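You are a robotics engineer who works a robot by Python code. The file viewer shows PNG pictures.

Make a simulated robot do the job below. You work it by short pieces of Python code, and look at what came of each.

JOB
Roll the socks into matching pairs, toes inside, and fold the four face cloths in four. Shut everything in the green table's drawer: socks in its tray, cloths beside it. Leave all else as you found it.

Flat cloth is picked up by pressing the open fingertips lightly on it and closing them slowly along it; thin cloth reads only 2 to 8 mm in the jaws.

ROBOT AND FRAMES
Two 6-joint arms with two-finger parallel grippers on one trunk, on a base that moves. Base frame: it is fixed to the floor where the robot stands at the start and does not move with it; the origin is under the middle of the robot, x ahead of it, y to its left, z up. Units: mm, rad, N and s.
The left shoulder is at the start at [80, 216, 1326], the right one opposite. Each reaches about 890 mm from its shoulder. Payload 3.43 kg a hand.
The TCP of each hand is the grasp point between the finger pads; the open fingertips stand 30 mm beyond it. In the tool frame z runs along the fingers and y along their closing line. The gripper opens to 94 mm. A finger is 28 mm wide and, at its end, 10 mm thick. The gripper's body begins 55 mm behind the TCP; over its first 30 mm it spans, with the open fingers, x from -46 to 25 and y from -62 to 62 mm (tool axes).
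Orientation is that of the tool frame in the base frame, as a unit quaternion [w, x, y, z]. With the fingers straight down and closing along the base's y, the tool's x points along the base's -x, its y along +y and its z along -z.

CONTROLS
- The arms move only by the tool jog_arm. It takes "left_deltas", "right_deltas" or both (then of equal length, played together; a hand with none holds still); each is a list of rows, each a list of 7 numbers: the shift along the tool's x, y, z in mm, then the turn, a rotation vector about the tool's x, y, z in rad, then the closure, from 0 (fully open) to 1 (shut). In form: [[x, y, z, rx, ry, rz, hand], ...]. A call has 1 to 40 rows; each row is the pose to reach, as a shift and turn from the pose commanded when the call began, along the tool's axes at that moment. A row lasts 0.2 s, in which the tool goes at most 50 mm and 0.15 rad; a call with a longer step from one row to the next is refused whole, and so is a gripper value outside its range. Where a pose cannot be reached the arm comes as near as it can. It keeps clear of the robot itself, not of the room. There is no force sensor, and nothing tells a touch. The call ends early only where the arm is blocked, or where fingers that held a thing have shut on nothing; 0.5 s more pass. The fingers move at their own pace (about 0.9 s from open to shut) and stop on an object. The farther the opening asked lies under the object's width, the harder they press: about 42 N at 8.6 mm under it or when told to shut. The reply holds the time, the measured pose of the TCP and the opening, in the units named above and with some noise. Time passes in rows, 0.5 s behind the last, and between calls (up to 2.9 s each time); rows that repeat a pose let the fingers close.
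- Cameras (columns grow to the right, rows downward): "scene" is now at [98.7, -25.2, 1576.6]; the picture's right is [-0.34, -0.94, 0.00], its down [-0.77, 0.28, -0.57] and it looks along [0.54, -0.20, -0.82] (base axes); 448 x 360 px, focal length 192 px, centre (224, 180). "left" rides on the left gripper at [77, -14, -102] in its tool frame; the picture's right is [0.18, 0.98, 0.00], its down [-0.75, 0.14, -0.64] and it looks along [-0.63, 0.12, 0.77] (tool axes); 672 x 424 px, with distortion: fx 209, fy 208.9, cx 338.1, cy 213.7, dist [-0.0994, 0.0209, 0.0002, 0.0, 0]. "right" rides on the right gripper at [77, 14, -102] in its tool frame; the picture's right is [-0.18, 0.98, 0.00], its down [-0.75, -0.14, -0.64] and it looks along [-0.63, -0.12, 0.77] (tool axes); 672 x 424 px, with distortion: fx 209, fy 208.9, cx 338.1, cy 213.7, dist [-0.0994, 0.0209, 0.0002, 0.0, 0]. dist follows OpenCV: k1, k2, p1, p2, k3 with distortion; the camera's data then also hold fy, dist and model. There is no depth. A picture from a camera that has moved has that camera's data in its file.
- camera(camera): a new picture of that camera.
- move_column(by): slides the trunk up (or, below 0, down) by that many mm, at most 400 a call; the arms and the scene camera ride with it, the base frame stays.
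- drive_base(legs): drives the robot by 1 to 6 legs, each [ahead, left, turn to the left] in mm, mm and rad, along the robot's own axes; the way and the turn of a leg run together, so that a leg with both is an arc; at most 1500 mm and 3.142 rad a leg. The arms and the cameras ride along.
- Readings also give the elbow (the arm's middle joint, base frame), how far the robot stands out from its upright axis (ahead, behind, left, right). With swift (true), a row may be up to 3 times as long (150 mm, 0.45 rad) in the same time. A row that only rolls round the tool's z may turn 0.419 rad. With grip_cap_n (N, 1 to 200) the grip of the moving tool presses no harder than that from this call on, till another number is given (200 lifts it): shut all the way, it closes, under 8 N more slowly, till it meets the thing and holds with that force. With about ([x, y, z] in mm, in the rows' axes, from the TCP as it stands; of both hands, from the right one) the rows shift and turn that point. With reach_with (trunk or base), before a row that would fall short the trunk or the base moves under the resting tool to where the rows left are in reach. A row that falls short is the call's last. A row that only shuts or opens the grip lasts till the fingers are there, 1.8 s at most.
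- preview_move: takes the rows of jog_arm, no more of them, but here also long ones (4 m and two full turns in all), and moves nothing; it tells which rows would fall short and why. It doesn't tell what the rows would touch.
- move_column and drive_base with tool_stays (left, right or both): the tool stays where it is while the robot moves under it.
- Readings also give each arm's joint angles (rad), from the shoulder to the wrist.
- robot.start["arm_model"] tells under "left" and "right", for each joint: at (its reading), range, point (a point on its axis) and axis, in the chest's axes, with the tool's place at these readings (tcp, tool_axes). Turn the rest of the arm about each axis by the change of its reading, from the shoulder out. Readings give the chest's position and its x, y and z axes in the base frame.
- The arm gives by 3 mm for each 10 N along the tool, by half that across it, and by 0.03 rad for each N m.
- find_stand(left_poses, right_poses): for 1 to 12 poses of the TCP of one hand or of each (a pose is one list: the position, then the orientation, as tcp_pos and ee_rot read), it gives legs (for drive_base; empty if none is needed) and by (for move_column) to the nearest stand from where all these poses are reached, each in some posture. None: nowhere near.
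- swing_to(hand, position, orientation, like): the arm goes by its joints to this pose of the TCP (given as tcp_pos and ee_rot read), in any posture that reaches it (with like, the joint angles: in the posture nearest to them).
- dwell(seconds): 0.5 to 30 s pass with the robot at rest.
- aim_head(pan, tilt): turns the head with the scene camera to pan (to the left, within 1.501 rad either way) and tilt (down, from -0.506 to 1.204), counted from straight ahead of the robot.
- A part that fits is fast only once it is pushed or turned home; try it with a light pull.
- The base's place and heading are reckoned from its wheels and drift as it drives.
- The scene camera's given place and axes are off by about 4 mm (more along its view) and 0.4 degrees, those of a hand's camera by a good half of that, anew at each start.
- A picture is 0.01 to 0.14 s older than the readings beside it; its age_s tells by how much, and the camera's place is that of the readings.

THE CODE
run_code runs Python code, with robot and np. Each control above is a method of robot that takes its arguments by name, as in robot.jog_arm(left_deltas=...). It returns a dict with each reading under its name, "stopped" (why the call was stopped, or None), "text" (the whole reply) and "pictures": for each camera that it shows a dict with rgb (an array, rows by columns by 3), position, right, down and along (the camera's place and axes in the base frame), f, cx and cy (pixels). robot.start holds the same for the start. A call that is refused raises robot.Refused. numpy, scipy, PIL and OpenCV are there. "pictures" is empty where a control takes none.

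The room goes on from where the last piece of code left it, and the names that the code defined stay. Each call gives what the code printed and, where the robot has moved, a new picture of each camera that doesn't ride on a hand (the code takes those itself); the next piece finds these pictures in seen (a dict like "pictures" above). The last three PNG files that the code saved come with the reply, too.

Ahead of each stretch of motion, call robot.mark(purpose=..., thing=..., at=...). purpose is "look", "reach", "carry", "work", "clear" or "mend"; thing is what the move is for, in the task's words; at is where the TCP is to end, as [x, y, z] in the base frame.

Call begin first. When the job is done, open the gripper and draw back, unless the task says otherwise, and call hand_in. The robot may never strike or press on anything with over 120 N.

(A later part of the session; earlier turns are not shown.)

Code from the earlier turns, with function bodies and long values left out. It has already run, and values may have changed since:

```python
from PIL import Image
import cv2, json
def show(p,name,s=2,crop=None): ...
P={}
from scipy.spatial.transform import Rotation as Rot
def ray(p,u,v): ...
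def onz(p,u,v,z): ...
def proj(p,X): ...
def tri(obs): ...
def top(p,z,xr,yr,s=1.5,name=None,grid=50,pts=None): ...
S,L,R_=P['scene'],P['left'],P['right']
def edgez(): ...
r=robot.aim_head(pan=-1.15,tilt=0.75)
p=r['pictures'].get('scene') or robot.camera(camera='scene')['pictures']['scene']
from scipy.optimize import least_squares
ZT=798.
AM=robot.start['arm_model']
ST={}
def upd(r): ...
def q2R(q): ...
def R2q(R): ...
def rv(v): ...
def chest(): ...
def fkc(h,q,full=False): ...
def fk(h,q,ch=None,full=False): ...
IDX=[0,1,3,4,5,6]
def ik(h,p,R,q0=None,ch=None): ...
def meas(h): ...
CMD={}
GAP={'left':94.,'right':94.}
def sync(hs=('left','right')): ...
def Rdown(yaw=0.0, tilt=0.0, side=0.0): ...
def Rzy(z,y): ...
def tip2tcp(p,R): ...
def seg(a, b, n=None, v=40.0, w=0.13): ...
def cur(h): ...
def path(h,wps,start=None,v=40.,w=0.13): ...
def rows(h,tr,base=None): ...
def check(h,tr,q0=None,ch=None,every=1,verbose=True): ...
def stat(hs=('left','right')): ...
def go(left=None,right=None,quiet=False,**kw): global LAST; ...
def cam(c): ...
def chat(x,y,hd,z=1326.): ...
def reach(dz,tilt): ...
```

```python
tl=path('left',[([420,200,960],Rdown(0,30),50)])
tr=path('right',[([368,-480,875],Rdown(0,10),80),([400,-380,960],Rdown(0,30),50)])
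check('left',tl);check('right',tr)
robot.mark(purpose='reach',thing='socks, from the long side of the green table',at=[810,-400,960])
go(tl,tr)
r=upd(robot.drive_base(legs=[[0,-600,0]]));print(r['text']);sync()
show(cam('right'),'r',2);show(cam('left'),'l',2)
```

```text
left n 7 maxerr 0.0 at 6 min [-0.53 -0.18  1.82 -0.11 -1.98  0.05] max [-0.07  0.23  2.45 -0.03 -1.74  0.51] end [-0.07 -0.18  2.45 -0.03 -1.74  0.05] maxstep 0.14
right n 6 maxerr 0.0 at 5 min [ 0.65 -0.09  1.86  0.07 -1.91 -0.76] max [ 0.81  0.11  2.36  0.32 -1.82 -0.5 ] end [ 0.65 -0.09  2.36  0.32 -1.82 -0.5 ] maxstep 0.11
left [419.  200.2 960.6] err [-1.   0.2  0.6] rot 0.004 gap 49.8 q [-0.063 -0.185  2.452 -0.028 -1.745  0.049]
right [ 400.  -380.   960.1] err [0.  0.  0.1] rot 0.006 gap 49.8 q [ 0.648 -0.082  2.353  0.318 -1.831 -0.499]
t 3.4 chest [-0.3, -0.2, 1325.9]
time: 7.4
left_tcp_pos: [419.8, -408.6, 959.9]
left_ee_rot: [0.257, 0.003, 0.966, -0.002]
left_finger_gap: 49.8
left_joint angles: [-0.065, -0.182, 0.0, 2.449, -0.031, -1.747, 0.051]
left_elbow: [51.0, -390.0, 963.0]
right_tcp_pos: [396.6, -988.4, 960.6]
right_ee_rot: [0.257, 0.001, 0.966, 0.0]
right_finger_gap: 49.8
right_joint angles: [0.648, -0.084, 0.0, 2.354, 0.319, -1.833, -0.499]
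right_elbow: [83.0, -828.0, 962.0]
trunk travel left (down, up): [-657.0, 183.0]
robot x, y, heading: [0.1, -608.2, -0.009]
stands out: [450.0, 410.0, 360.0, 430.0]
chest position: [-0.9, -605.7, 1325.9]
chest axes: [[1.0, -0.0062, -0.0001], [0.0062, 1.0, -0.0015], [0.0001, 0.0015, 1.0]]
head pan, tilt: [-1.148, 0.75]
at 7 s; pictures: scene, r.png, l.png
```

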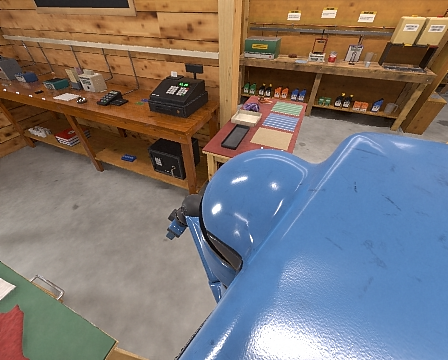

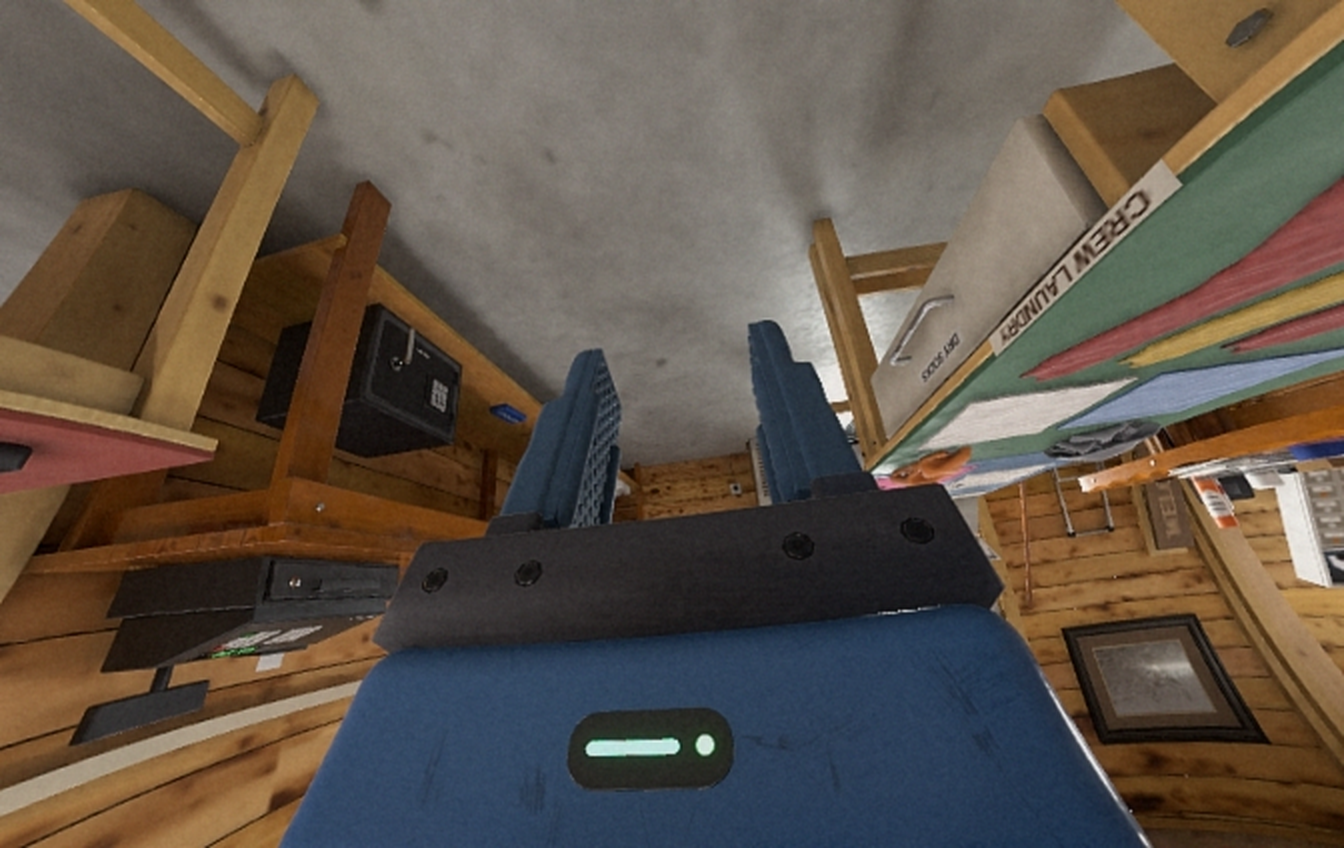

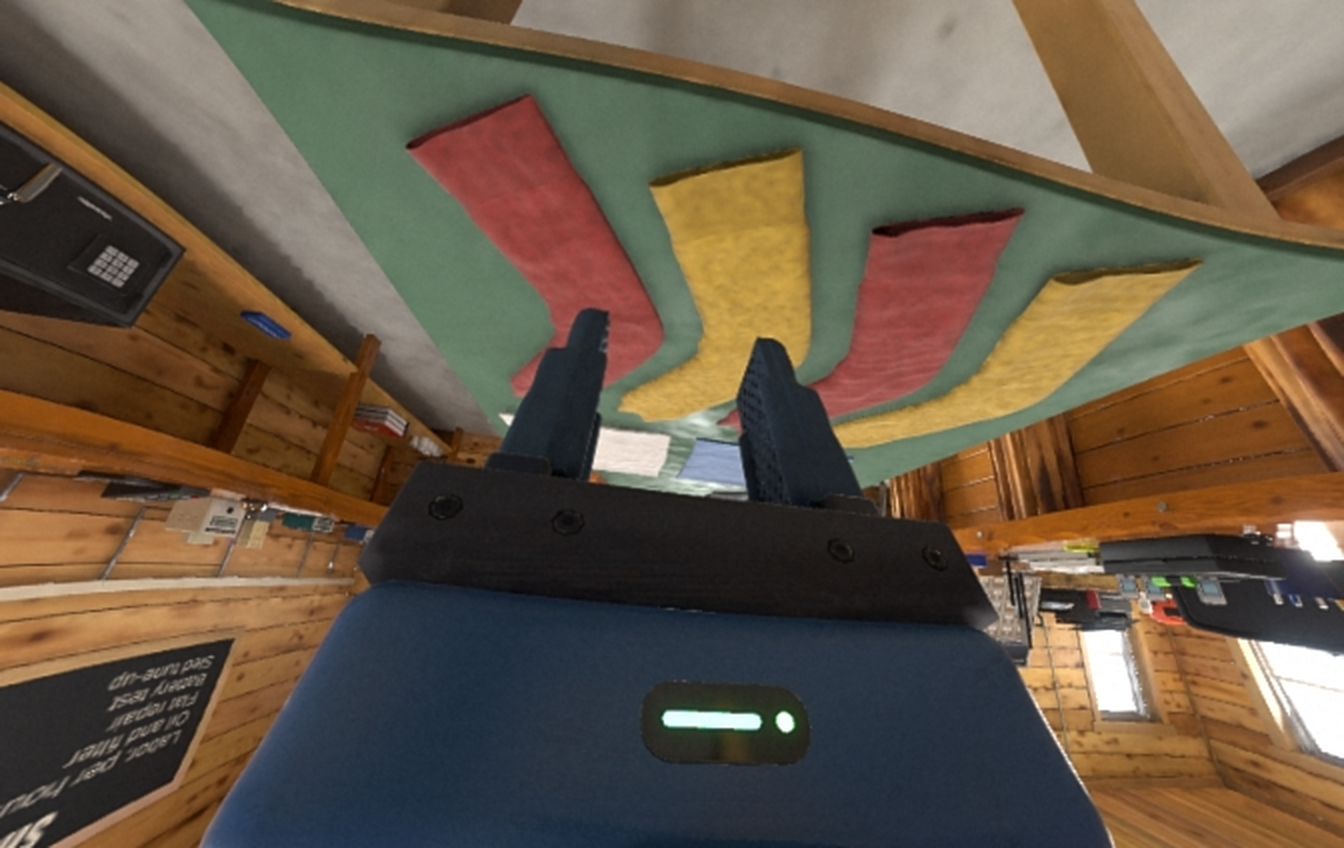

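```python
S2=seen['scene'];R2=P['right'];L2=P['left']
show(S2,'s',10,(0,250,130,360));show(R2,'r',5,(400,30,640,260))
top(L2,ZT+4,(380,900),(-680,100),1.5,'tl')
```

```text
at 7 s; pictures: s.png, r.png, tl.png
```

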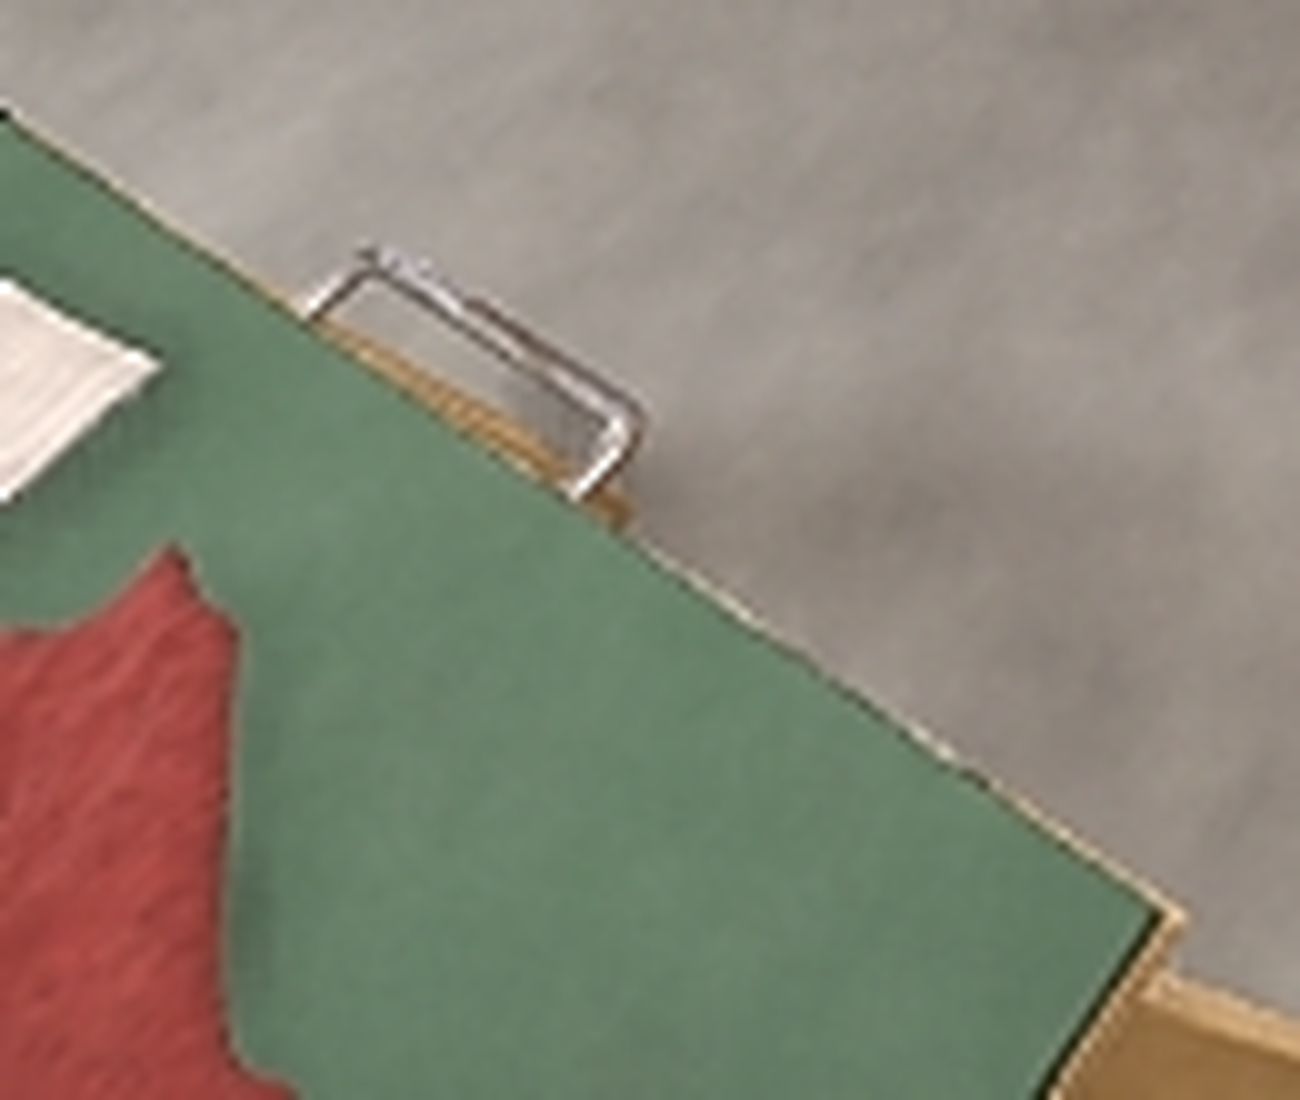

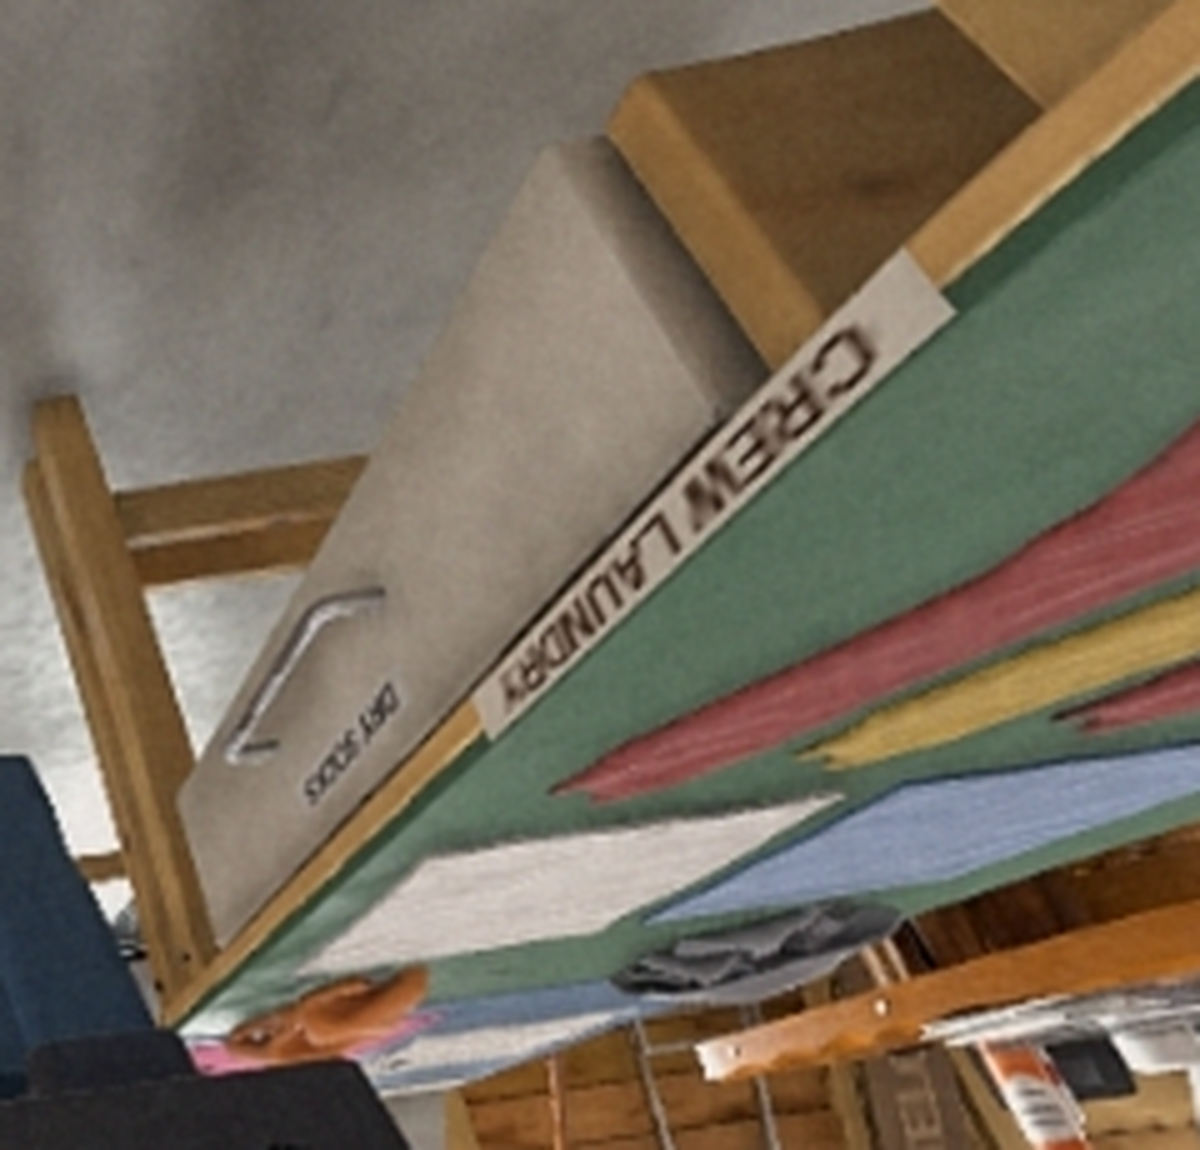

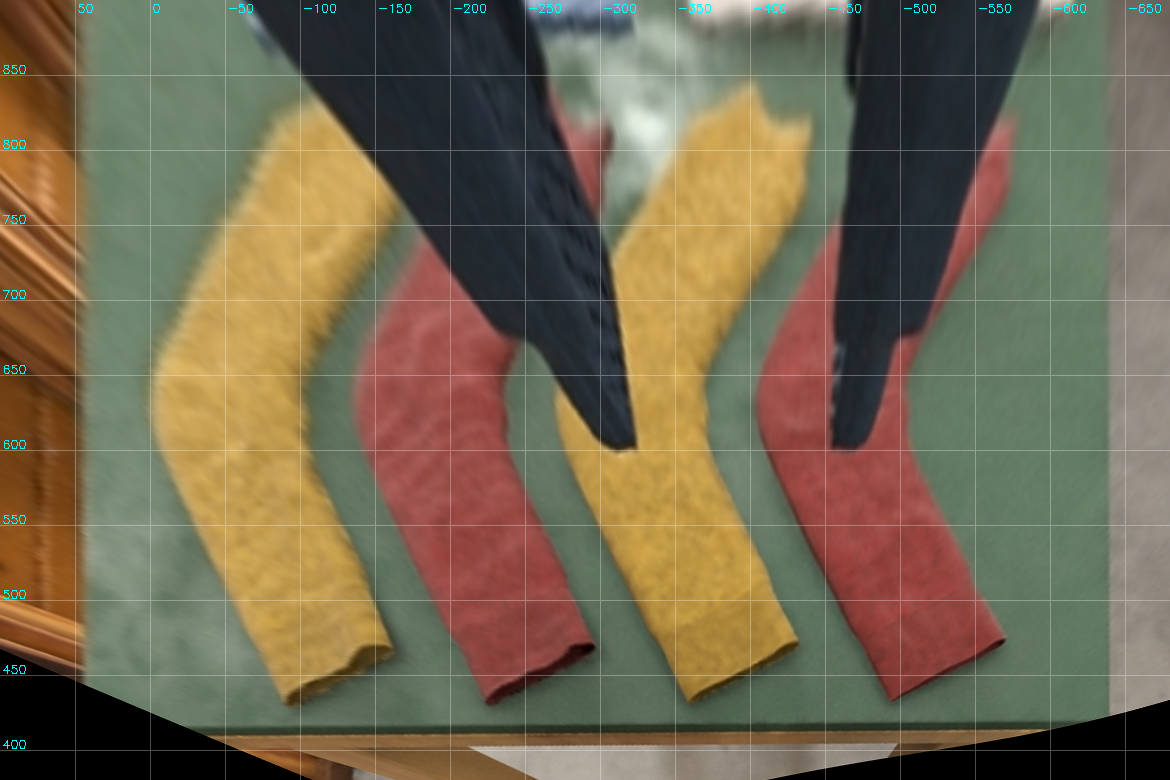

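```python
def px(u,v,s,o=(0,0)): return ((u+.5)/s-.5+o[0],(v+.5)/s-.5+o[1])
print(tri([(S2,*px(628,418,10,(0,250))),(R2,*px(318,612,5,(400,30)))]))
print(tri([(S2,*px(375,260,10,(0,250))),(R2,*px(232,755,5,(400,30)))]))
def ony(p,u,v,y):
    o,d=ray(p,u,v); return o+d*(y-o[1])/d[1]
def onx(p,u,v,x):
    o,d=ray(p,u,v); return o+d*(x-o[0])/d[0]
for y in (-630,-640):
    print(y,[ony(R2,*px(u,v,5,(400,30)),y).round() for u,v in [(548,148),(718,412),(178,800),(222,945),(383,598),(275,743),(955,313),(905,248)]])
print(onz(S2,*px(1160,912,10,(0,250)),800),onz(S2,*px(1185,915,10,(0,250)),797),onz(S2,*px(5,112,10,(0,250)),800))
```

```text
(array([ 817.6, -657.6,  671.6]), [1.0, 1.0])
(array([ 986.3, -655.8,  673.8]), [2.6, 2.6])
-630 [array([ 585., -630.,  614.]), array([ 585., -630.,  760.]), array([1185., -630.,  619.]), array([1178., -630.,  763.]), array([ 801., -630.,  680.]), array([ 976., -630.,  676.]), array([ 520., -630.,  793.]), array([ 519., -630.,  766.])]
-640 [array([ 576., -640.,  626.]), array([ 577., -640.,  767.]), array([1158., -640.,  631.]), array([1152., -640.,  770.]), array([ 785., -640.,  690.]), array([ 956., -640.,  686.]), array([ 513., -640.,  799.]), array([ 512., -640.,  774.])]
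[ 418.9057683  -633.96705398  800.        ] [ 412.36335657 -636.45392184  797.        ] [1060.30908377 -632.79906077  800.        ]
at 7 s; pictures: none, as the robot has not moved
```

```python
def top(p,z,xr,yr,s=1.5,name=None,grid=50,pts=None,gain=1.):
    xs=np.arange(xr[0],xr[1],1/s);ys=np.arange(yr[1],yr[0],-1/s)
    X,Y=np.meshgrid(xs,ys)
    uv=proj(p,np.stack([X,Y,np.full_like(X,z)],-1)).astype(np.float32)
    im=cv2.remap(p['rgb'],uv[...,0],uv[...,1],cv2.INTER_CUBIC)
    if gain!=1: im=np.clip(im*gain,0,255).astype(np.uint8)
    if grid:
        ov=im.copy();gx=range(int(np.ceil(xr[0]/grid))*grid,int(xr[1]),grid);gy=range(int(np.ceil(yr[0]/grid))*grid,int(yr[1]),grid)
        for x in gx: c=int(round((x-xr[0])*s));cv2.line(ov,(c,0),(c,im.shape[0]),(255,255,255),1)
        for y in gy: r=int(round((yr[1]-y)*s));cv2.line(ov,(0,r),(im.shape[1],r),(255,255,255),1)
        im=cv2.addWeighted(im,.72,ov,.28,0)
        for x in gx: cv2.putText(im,str(x),(int((x-xr[0])*s)+2,12),0,.42,(0,255,255),1)
        for y in gy: cv2.putText(im,str(y),(2,int((yr[1]-y)*s)-2),0,.42,(0,255,255),1)
    if pts is not None:
        for q in pts: cv2.circle(im,(int((q[0]-xr[0])*s),int((yr[1]-q[1])*s)),3,(255,0,255),-1)
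    if name: Image.fromarray(im).save(name+'.png')
    return im
def showh(p,name,s=2,crop=None,gain=1.):
    # hand picture, turned upright
    im=Image.fromarray(np.clip(p['rgb']*gain,0,255).astype(np.uint8))
    if crop: im=im.crop(crop)
    im.resize((int(im.width*s),int(im.height*s)),Image.LANCZOS).rotate(180).save(name+'.png')
robot.mark(purpose='reach',thing='socks, from the drawer side of the green table',at=[1020,-510,960])
r=upd(robot.drive_base(legs=[[0,-683,1.58],[135,-205,0]]));print(r['text']);sync()
r=upd(robot.aim_head(pan=0,tilt=1.05))
S=cam('scene');show(S,'s',3)
show(cam('right'),'r',2);show(cam('left'),'l',2)
```

```text
time: 13.8
left_tcp_pos: [444.5, -492.0, 960.2]
left_ee_rot: [-0.182, 0.684, -0.683, -0.182]
left_finger_gap: 49.8
left_joint angles: [-0.065, -0.182, 0.0, 2.45, -0.031, -1.747, 0.051]
left_elbow: [427.0, -861.0, 963.0]
right_tcp_pos: [1024.4, -511.2, 959.9]
right_ee_rot: [-0.181, 0.685, -0.682, -0.183]
right_finger_gap: 49.8
right_joint angles: [0.648, -0.084, 0.0, 2.354, 0.319, -1.833, -0.499]
right_elbow: [864.0, -826.0, 962.0]
trunk travel left (down, up): [-657.0, 183.0]
robot x, y, heading: [644.3, -913.2, 1.57]
stands out: [450.0, 410.0, 310.0, 430.0]
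chest position: [645.0, -911.3, 1325.9]
chest axes: [[-0.0007, 1.0, -0.0003], [-1.0, -0.0007, 0.0001], [0.0001, 0.0003, 1.0]]
head pan, tilt: [-1.148, 0.752]
cut short: leg 1
at 16 s; pictures: scene, s.png, r.png, l.png
```

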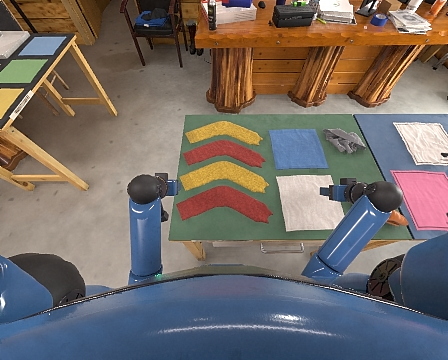

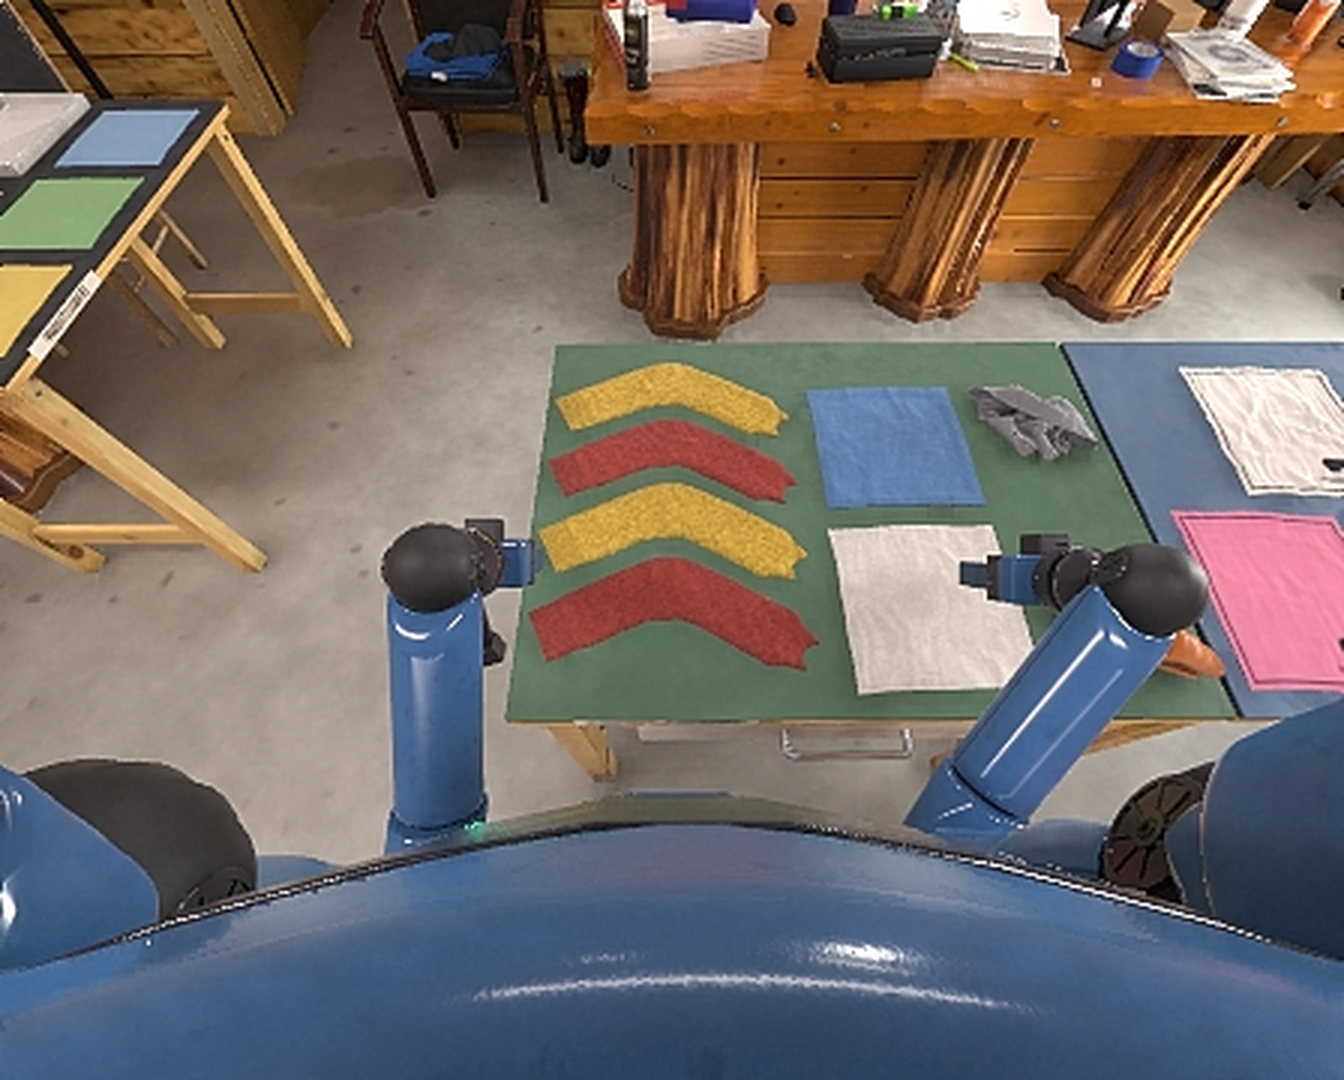

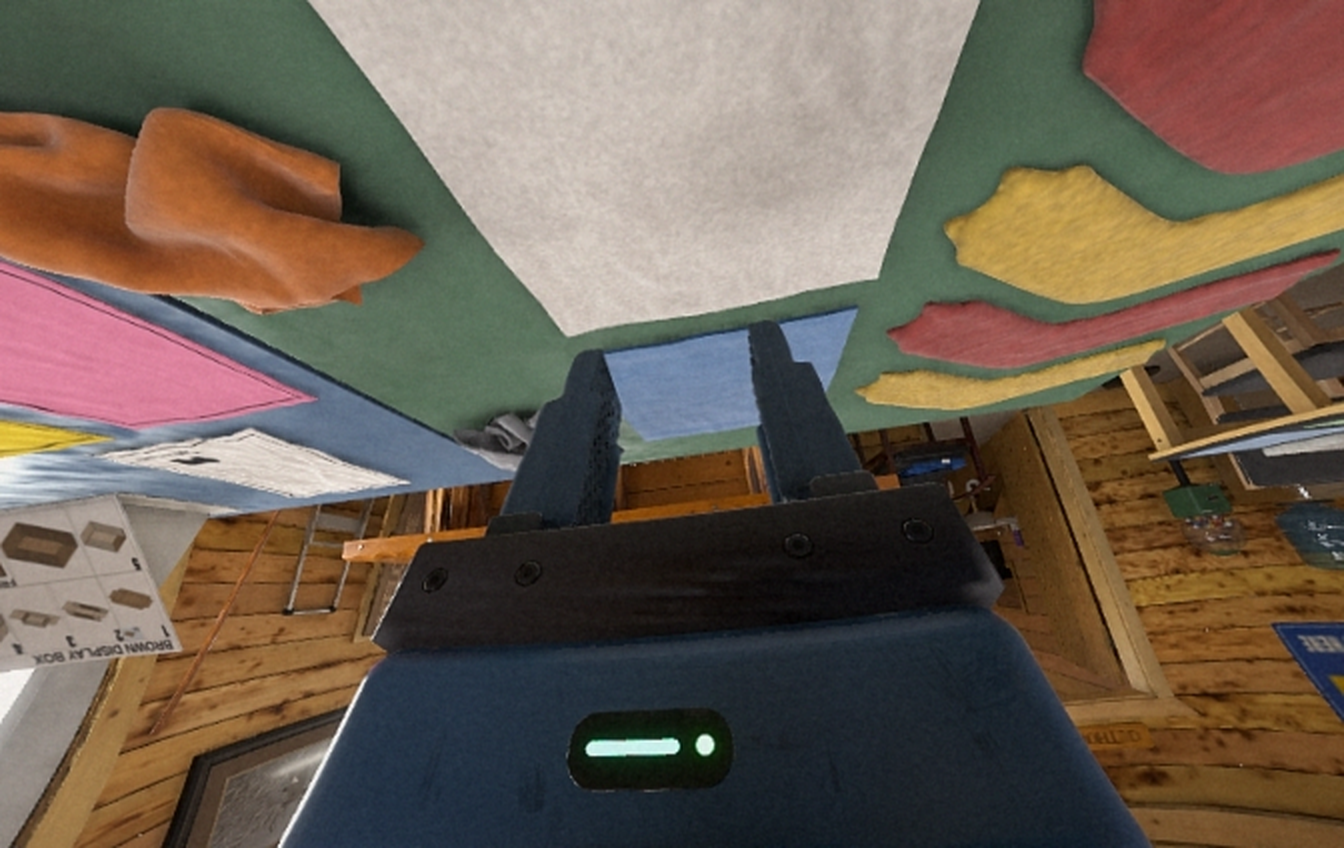

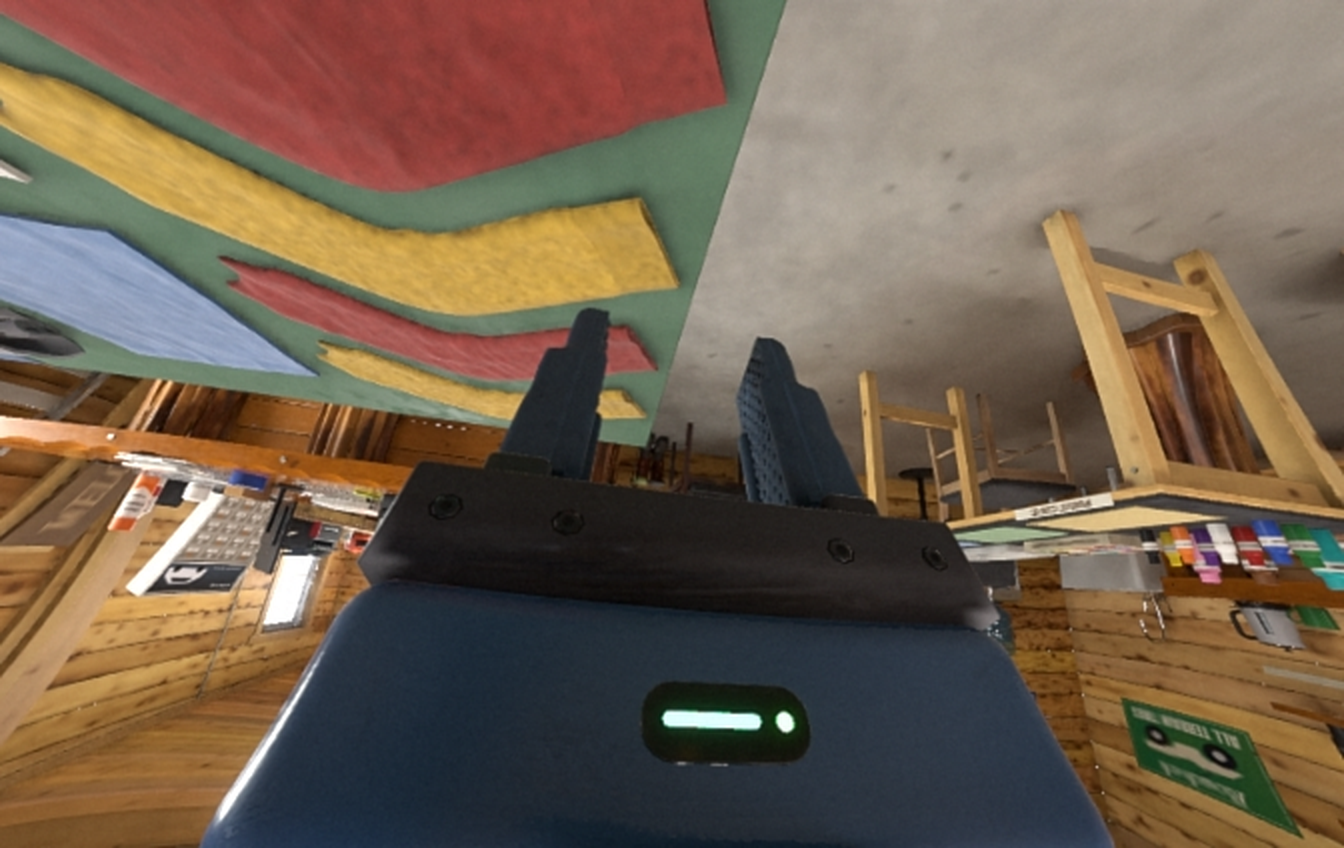

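```python
print({k:v for k,v in S.items() if k!='rgb'})
for z in (1300,1000,800,600,300,0): print(z,onz(S,224,264,z).round())
top(S,802,(380,1420),(-680,100),1.25,'t')
top(P['right'],803,(650,1400),(-600,-50),1.7,'tr')
print(tri([(S,*px(828,529,3)),(P['right'],*px(878,277,2)),(P['left'],*px(31,181,2))]))
print(tri([(S,*px(827,506,3)),(P['right'],*px(858,307,2)),(P['left'],*px(108,232,2))]))
print(tri([(S,*px(993,525,3)),(P['right'],*px(568,336,2))]))
print(tri([(S,*px(532,609,3)),(P['left'],*px(725,104,2))]))
print(tri([(S,*px(536,531,3)),(P['left'],*px(679,288,2))]))
print(tri([(S,*px(808,552,3)),(P['right'],*px(944,224,2))]))
```

```text
{'position': array([ 644.6, -814.6, 1570.2]), 'right': array([1.    , 0.0013, 0.    ]), 'down': array([ 0.0011, -0.8683, -0.496 ]), 'along': array([-7.000e-04,  4.960e-01, -8.683e-01]), 'f': 192.4, 'cx': 224.0, 'cy': 180.0, 'age_s': 0.043}
1300 [ 645. -785. 1300.]
1000 [ 644. -753. 1000.]
800 [ 644. -732.  800.]
600 [ 644. -710.  600.]
300 [ 644. -678.  300.]
0 [ 644. -645.    0.]
(array([ 879.4, -359.5,  809. ]), [2.8, 2.2, 2.6])
(array([ 884.5, -318.8,  808.2]), [3.1, 1.7, 2.4])
(array([1125.4, -359.3,  820.2]), [4.3, 4.3])
(array([ 432.4, -473.7,  766.3]), [0.3, 0.3])
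(array([ 434.4, -361.7,  806.8]), [1.2, 1.2])
(array([ 845.3, -401.5,  809.3]), [2.7, 2.7])
at 16 s; pictures: t.png, tr.png
```

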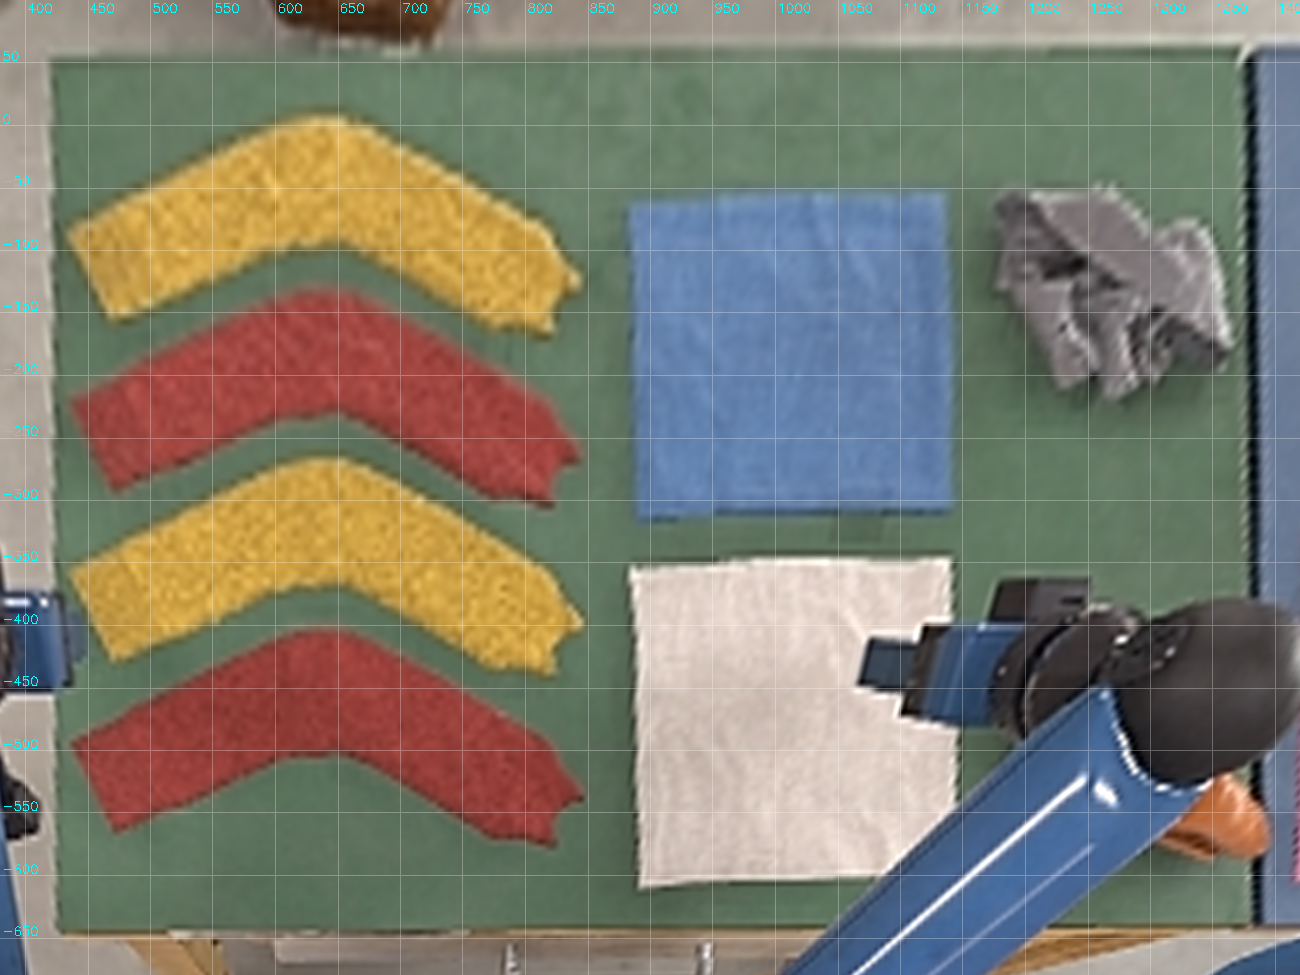

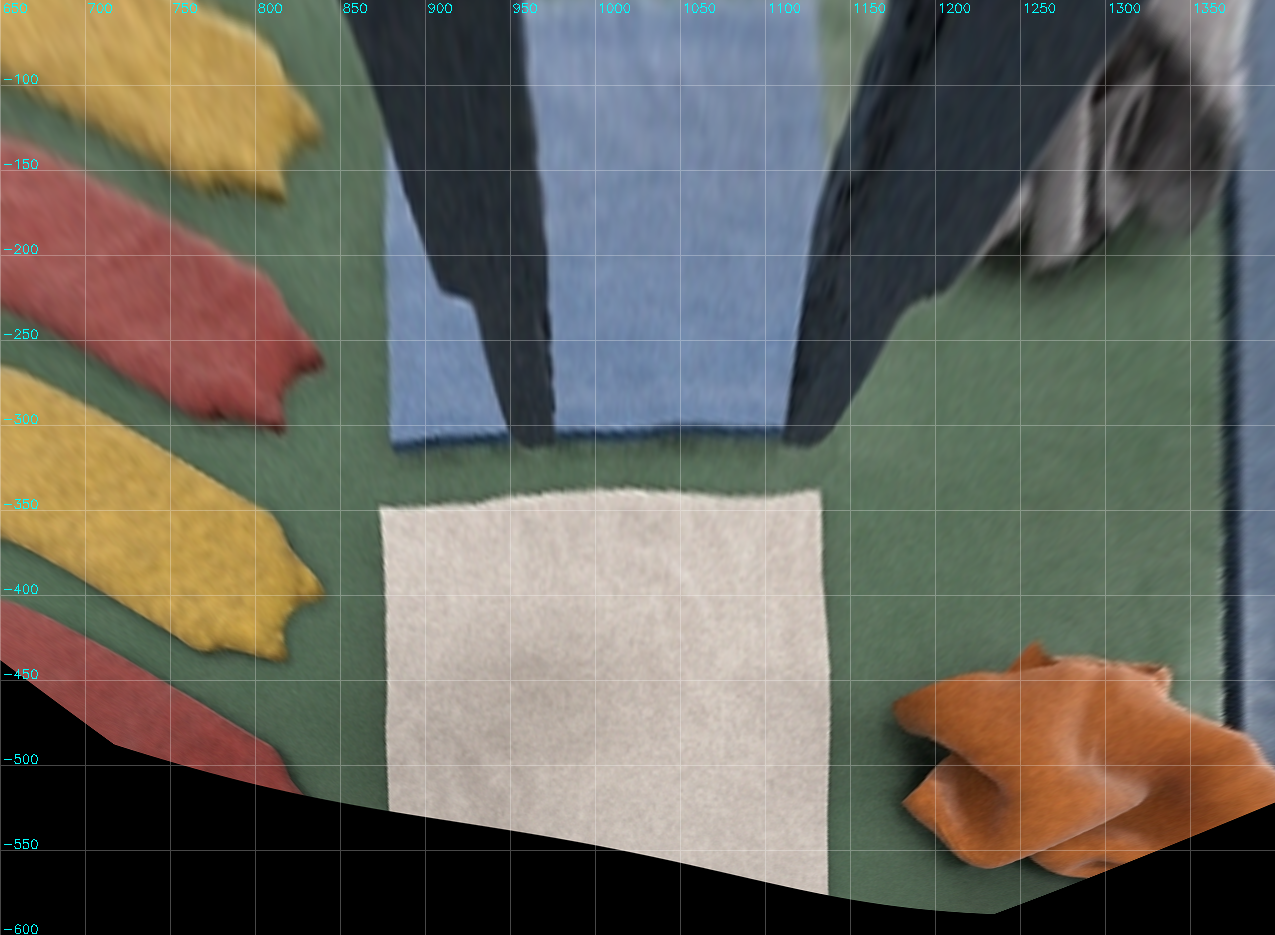

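```python
show(S,'s',8,(160,225,330,285))
print(onz(S,*px(612,780,3),0),onz(S,*px(595,780,3),0),onz(S,*px(940,765,3),0))
print(onz(S,*px(790,755,3),672),onz(S,*px(908,755,3),672),onz(S,*px(640,740,3),610))
print(robot.find_stand(right_poses=[[800,-122,833]+R2q(Rdown(61))],left_poses=[[480,-105,833]+R2q(Rdown(117))]))
```

```text
[ 489.68686049 -615.22792247    0.        ] [ 446.6140069  -615.28391718    0.        ] [1328.91313731 -578.310692      0.        ]
[ 817.38660264 -665.77852996  672.        ] [ 991.90155403 -665.55166052  672.        ] [ 591.48268928 -632.99734666  610.        ]
{'stopped': None, 'text': 'legs: None\nby: None', 'legs': None, 'by': None, 'pictures': {}}
at 16 s; pictures: scene, s.png
```

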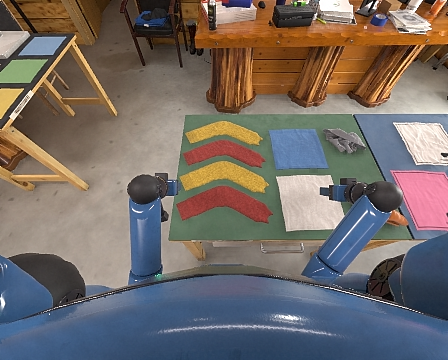

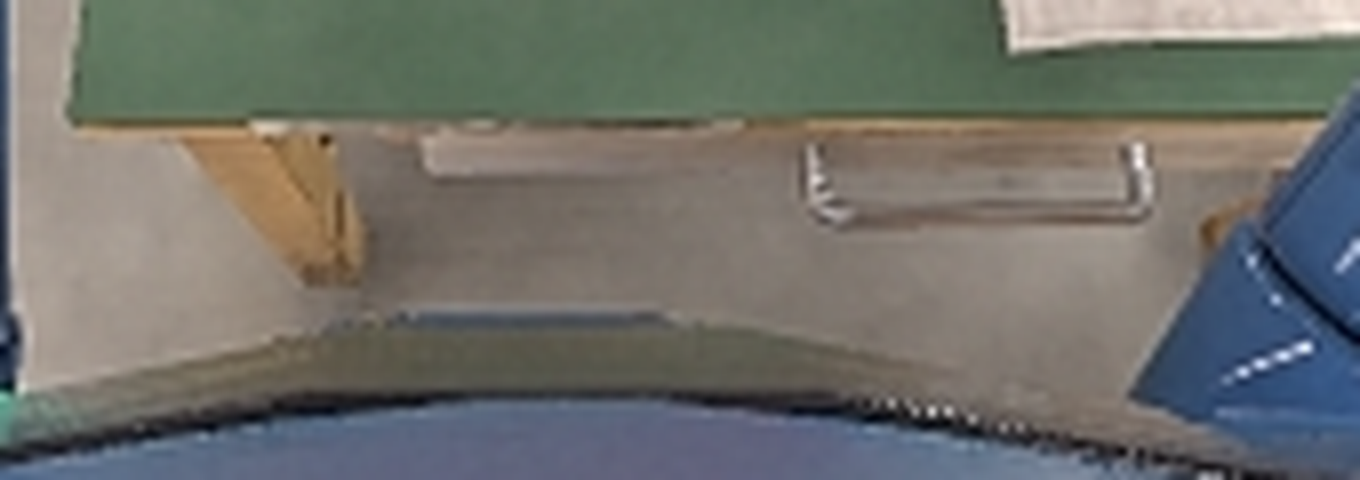

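```python
robot.mark(purpose='reach',thing='far red sock, toe and cuff',at=[795,-258,833])
r=upd(robot.drive_base(legs=[[35,0,0]]));print(r['stopped'],r['robot x, y, heading'])
r=upd(robot.move_column(by=70));sync();stat()
tl=path('left',[([480,-243,885],Rdown(117),38)]);tr=path('right',[([795,-258,885],Rdown(61),38)])
n=max(len(tl),len(tr));tl=path('left',[([480,-243,885],Rdown(117),38,n)]);tr=path('right',[([795,-258,885],Rdown(61),38,n)])
check('left',tl);check('right',tr)
go(tl,tr)
L=cam('left');R_=cam('right');S=cam('scene')
a=top(L,808,(400,600),(-340,-140),3,grid=20);b=top(R_,808,(700,900),(-340,-140),3,grid=20)
Image.fromarray(np.hstack([a,b])).save('t.png');showh(L,'l');showh(R_,'r')
```

```text
stopped in leg 1: the robot was blocked (the scanner: something stands in the base's way); the commanded pose is now the measured one [645.3, -893.7, 1.57]
left [ 444.2 -472.1 1029.9] err [0. 0. 0.] rot 0.000 gap 49.8 q [-0.065 -0.183  2.449 -0.031 -1.745  0.051]
right [1024.  -491.5 1029.5] err [0. 0. 0.] rot 0.000 gap 49.8 q [ 0.648 -0.086  2.354  0.318 -1.829 -0.501]
t 19.8 chest [644.6, -891.4, 1396.0]
left n 9 maxerr 0.0 at 8 min [-0.1  -0.1   0.87 -0.06 -1.79  0.11] max [-0.08  0.67  2.33 -0.   -1.54  0.56] end [-0.09  0.67  0.87 -0.   -1.54  0.56] maxstep 0.30
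right n 9 maxerr 0.0 at 8 min [-0.12 -0.06  0.97 -0.03 -1.8  -0.35] max [ 0.49  0.61  2.29  0.21 -1.59  0.62] end [-0.12  0.61  0.97  0.   -1.59  0.62] maxstep 0.29
left [ 479.7 -242.7  886. ] err [-0.3  0.3  1. ] rot 0.004 gap 37.8 q [-0.089  0.667  0.883  0.    -1.548  0.56 ]
right [ 794.7 -256.9  885.4] err [-0.3  1.1  0.4] rot 0.004 gap 37.8 q [-0.117  0.618  0.97   0.002 -1.59   0.623]
t 22.2 chest [644.8, -891.2, 1396.0]
at 22 s; pictures: scene, t.png, l.png, r.png
```

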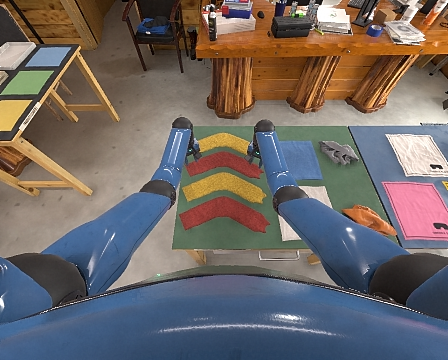

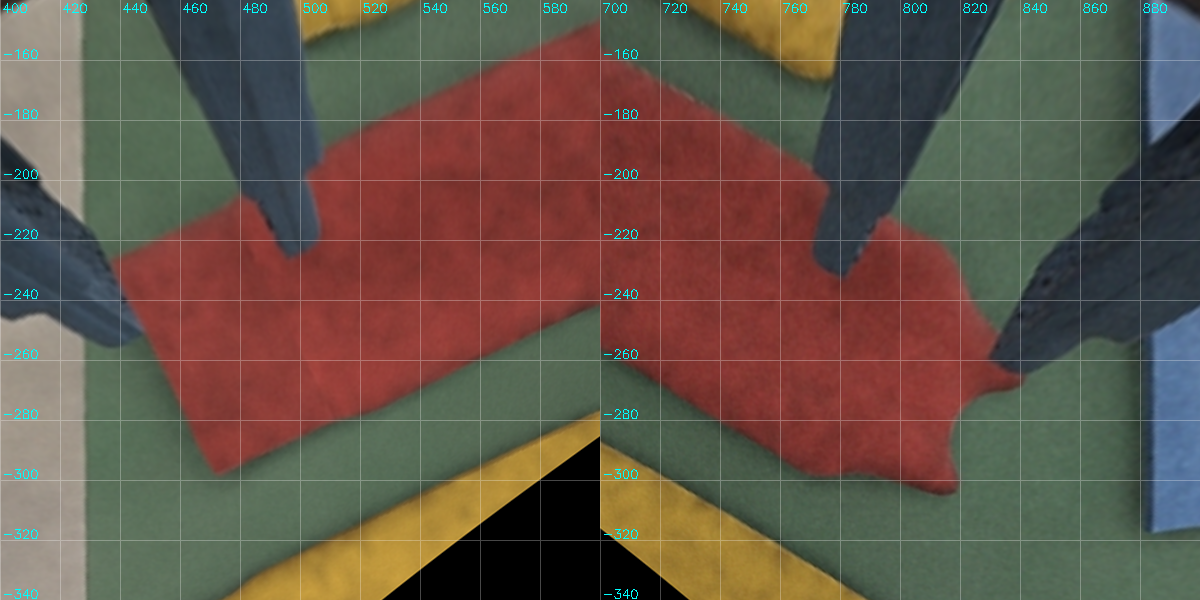

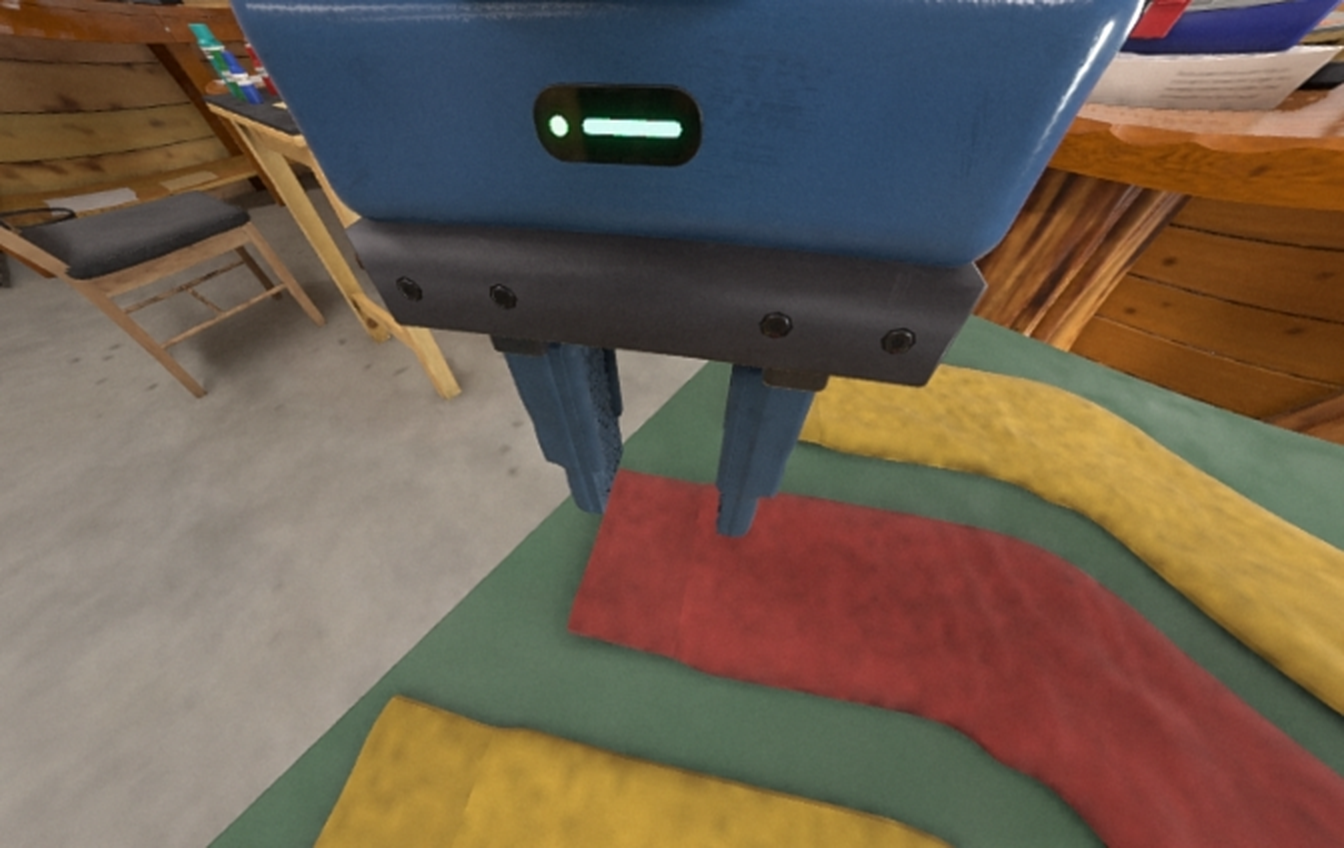

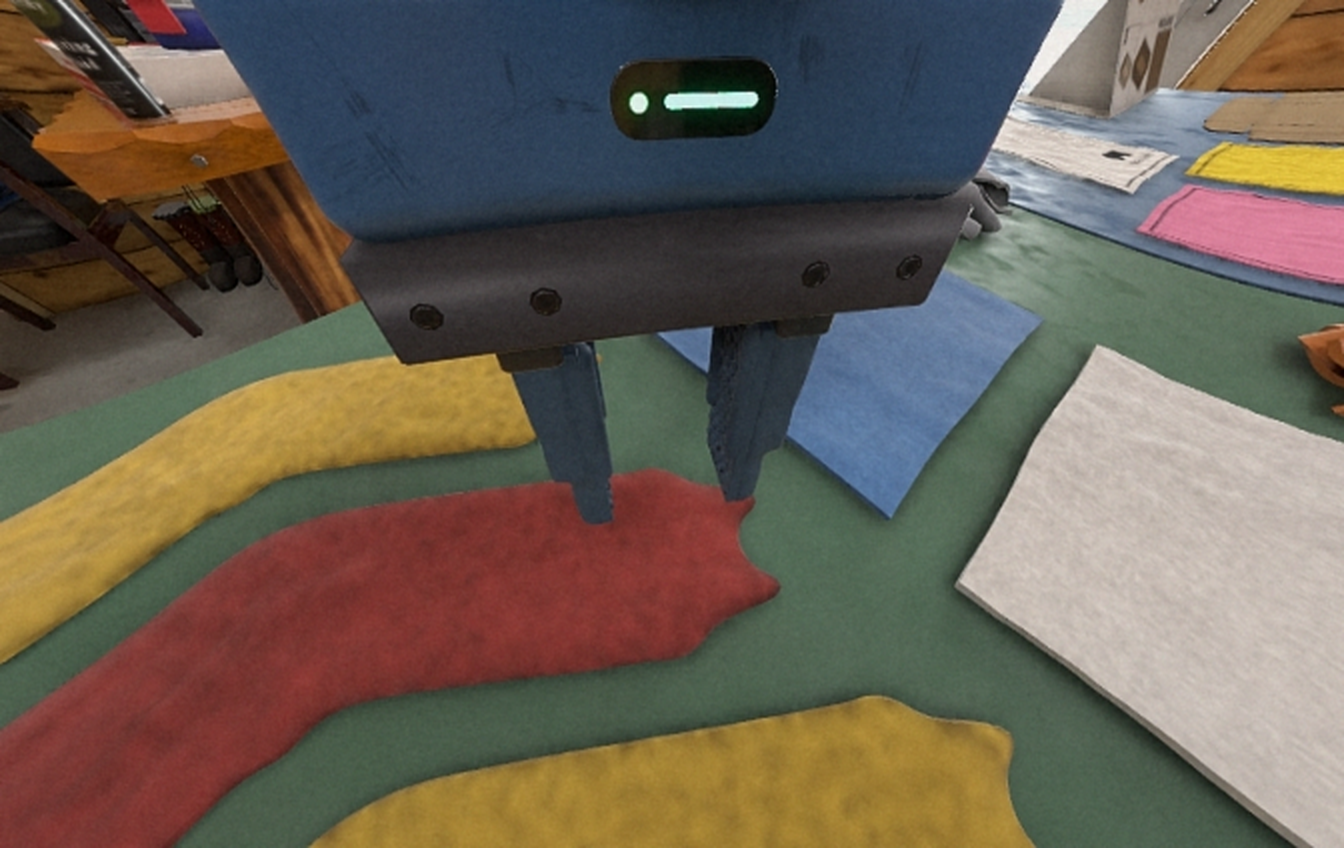

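```python
tl=path('left',[([481,-248,845],None,None,2),([481,-248,832],None,None,3)]);tr=path('right',[([795,-260,845],None,None,2),([795,-260,832],None,None,3)])
go(tl,tr)
print(LAST['text'])
L=cam('left');R_=cam('right');showh(L,'l',4,(200,40,480,240));showh(R_,'r',4,(200,40,480,240));stat()
```

```text
left [ 480.6 -246.9  833.4] err [-0.4  1.1  1.4] rot 0.004 gap 37.8 q [-0.093  0.712  0.632  0.    -1.34   0.562]
right [ 795.  -259.4  833.1] err [0.  0.6 1.1] rot 0.002 gap 37.8 q [-0.115  0.653  0.74   0.003 -1.395  0.621]
t 23.6 chest [644.8, -891.2, 1396.0]
time: 23.6
left_tcp_pos: [480.6, -246.9, 833.4]
left_ee_rot: [-0.002, 0.853, -0.523, -0.001]
left_finger_gap: 37.8
left_joint angles: [-0.093, 0.712, 0.0, 0.632, 0.0, -1.34, 0.562]
left_elbow: [453.0, -548.0, 1146.0]
right_tcp_pos: [795.0, -259.4, 833.1]
right_ee_rot: [-0.001, -0.508, 0.861, 0.0]
right_finger_gap: 37.8
right_joint angles: [-0.115, 0.653, 0.0, 0.74, 0.003, -1.395, 0.621]
right_elbow: [831.0, -563.0, 1131.0]
left joints allow a turn about the tool's z of: [3.491, -2.443]
right joints allow a turn about the tool's z of: [2.269, -3.491]
trunk travel left (down, up): [-727.0, 113.0]
robot x, y, heading: [645.3, -893.8, 1.57]
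stands out: [690.0, 410.0, 310.0, 340.0]
chest position: [644.8, -891.2, 1396.0]
chest axes: [[-0.0009, 1.0, 0.0001], [-1.0, -0.0009, 0.0001], [0.0001, -0.0001, 1.0]]
head pan, tilt: [0.0, 1.052]
left [ 480.6 -246.9  833.4] err [-0.4  1.1  1.4] rot 0.004 gap 37.8 q [-0.093  0.712  0.632  0.    -1.34   0.562]
right [ 795.  -259.4  833.1] err [0.  0.6 1.1] rot 0.002 gap 37.8 q [-0.115  0.653  0.74   0.003 -1.395  0.621]
t 23.6 chest [644.8, -891.2, 1396.0]
at 24 s; pictures: scene, l.png, r.png
```

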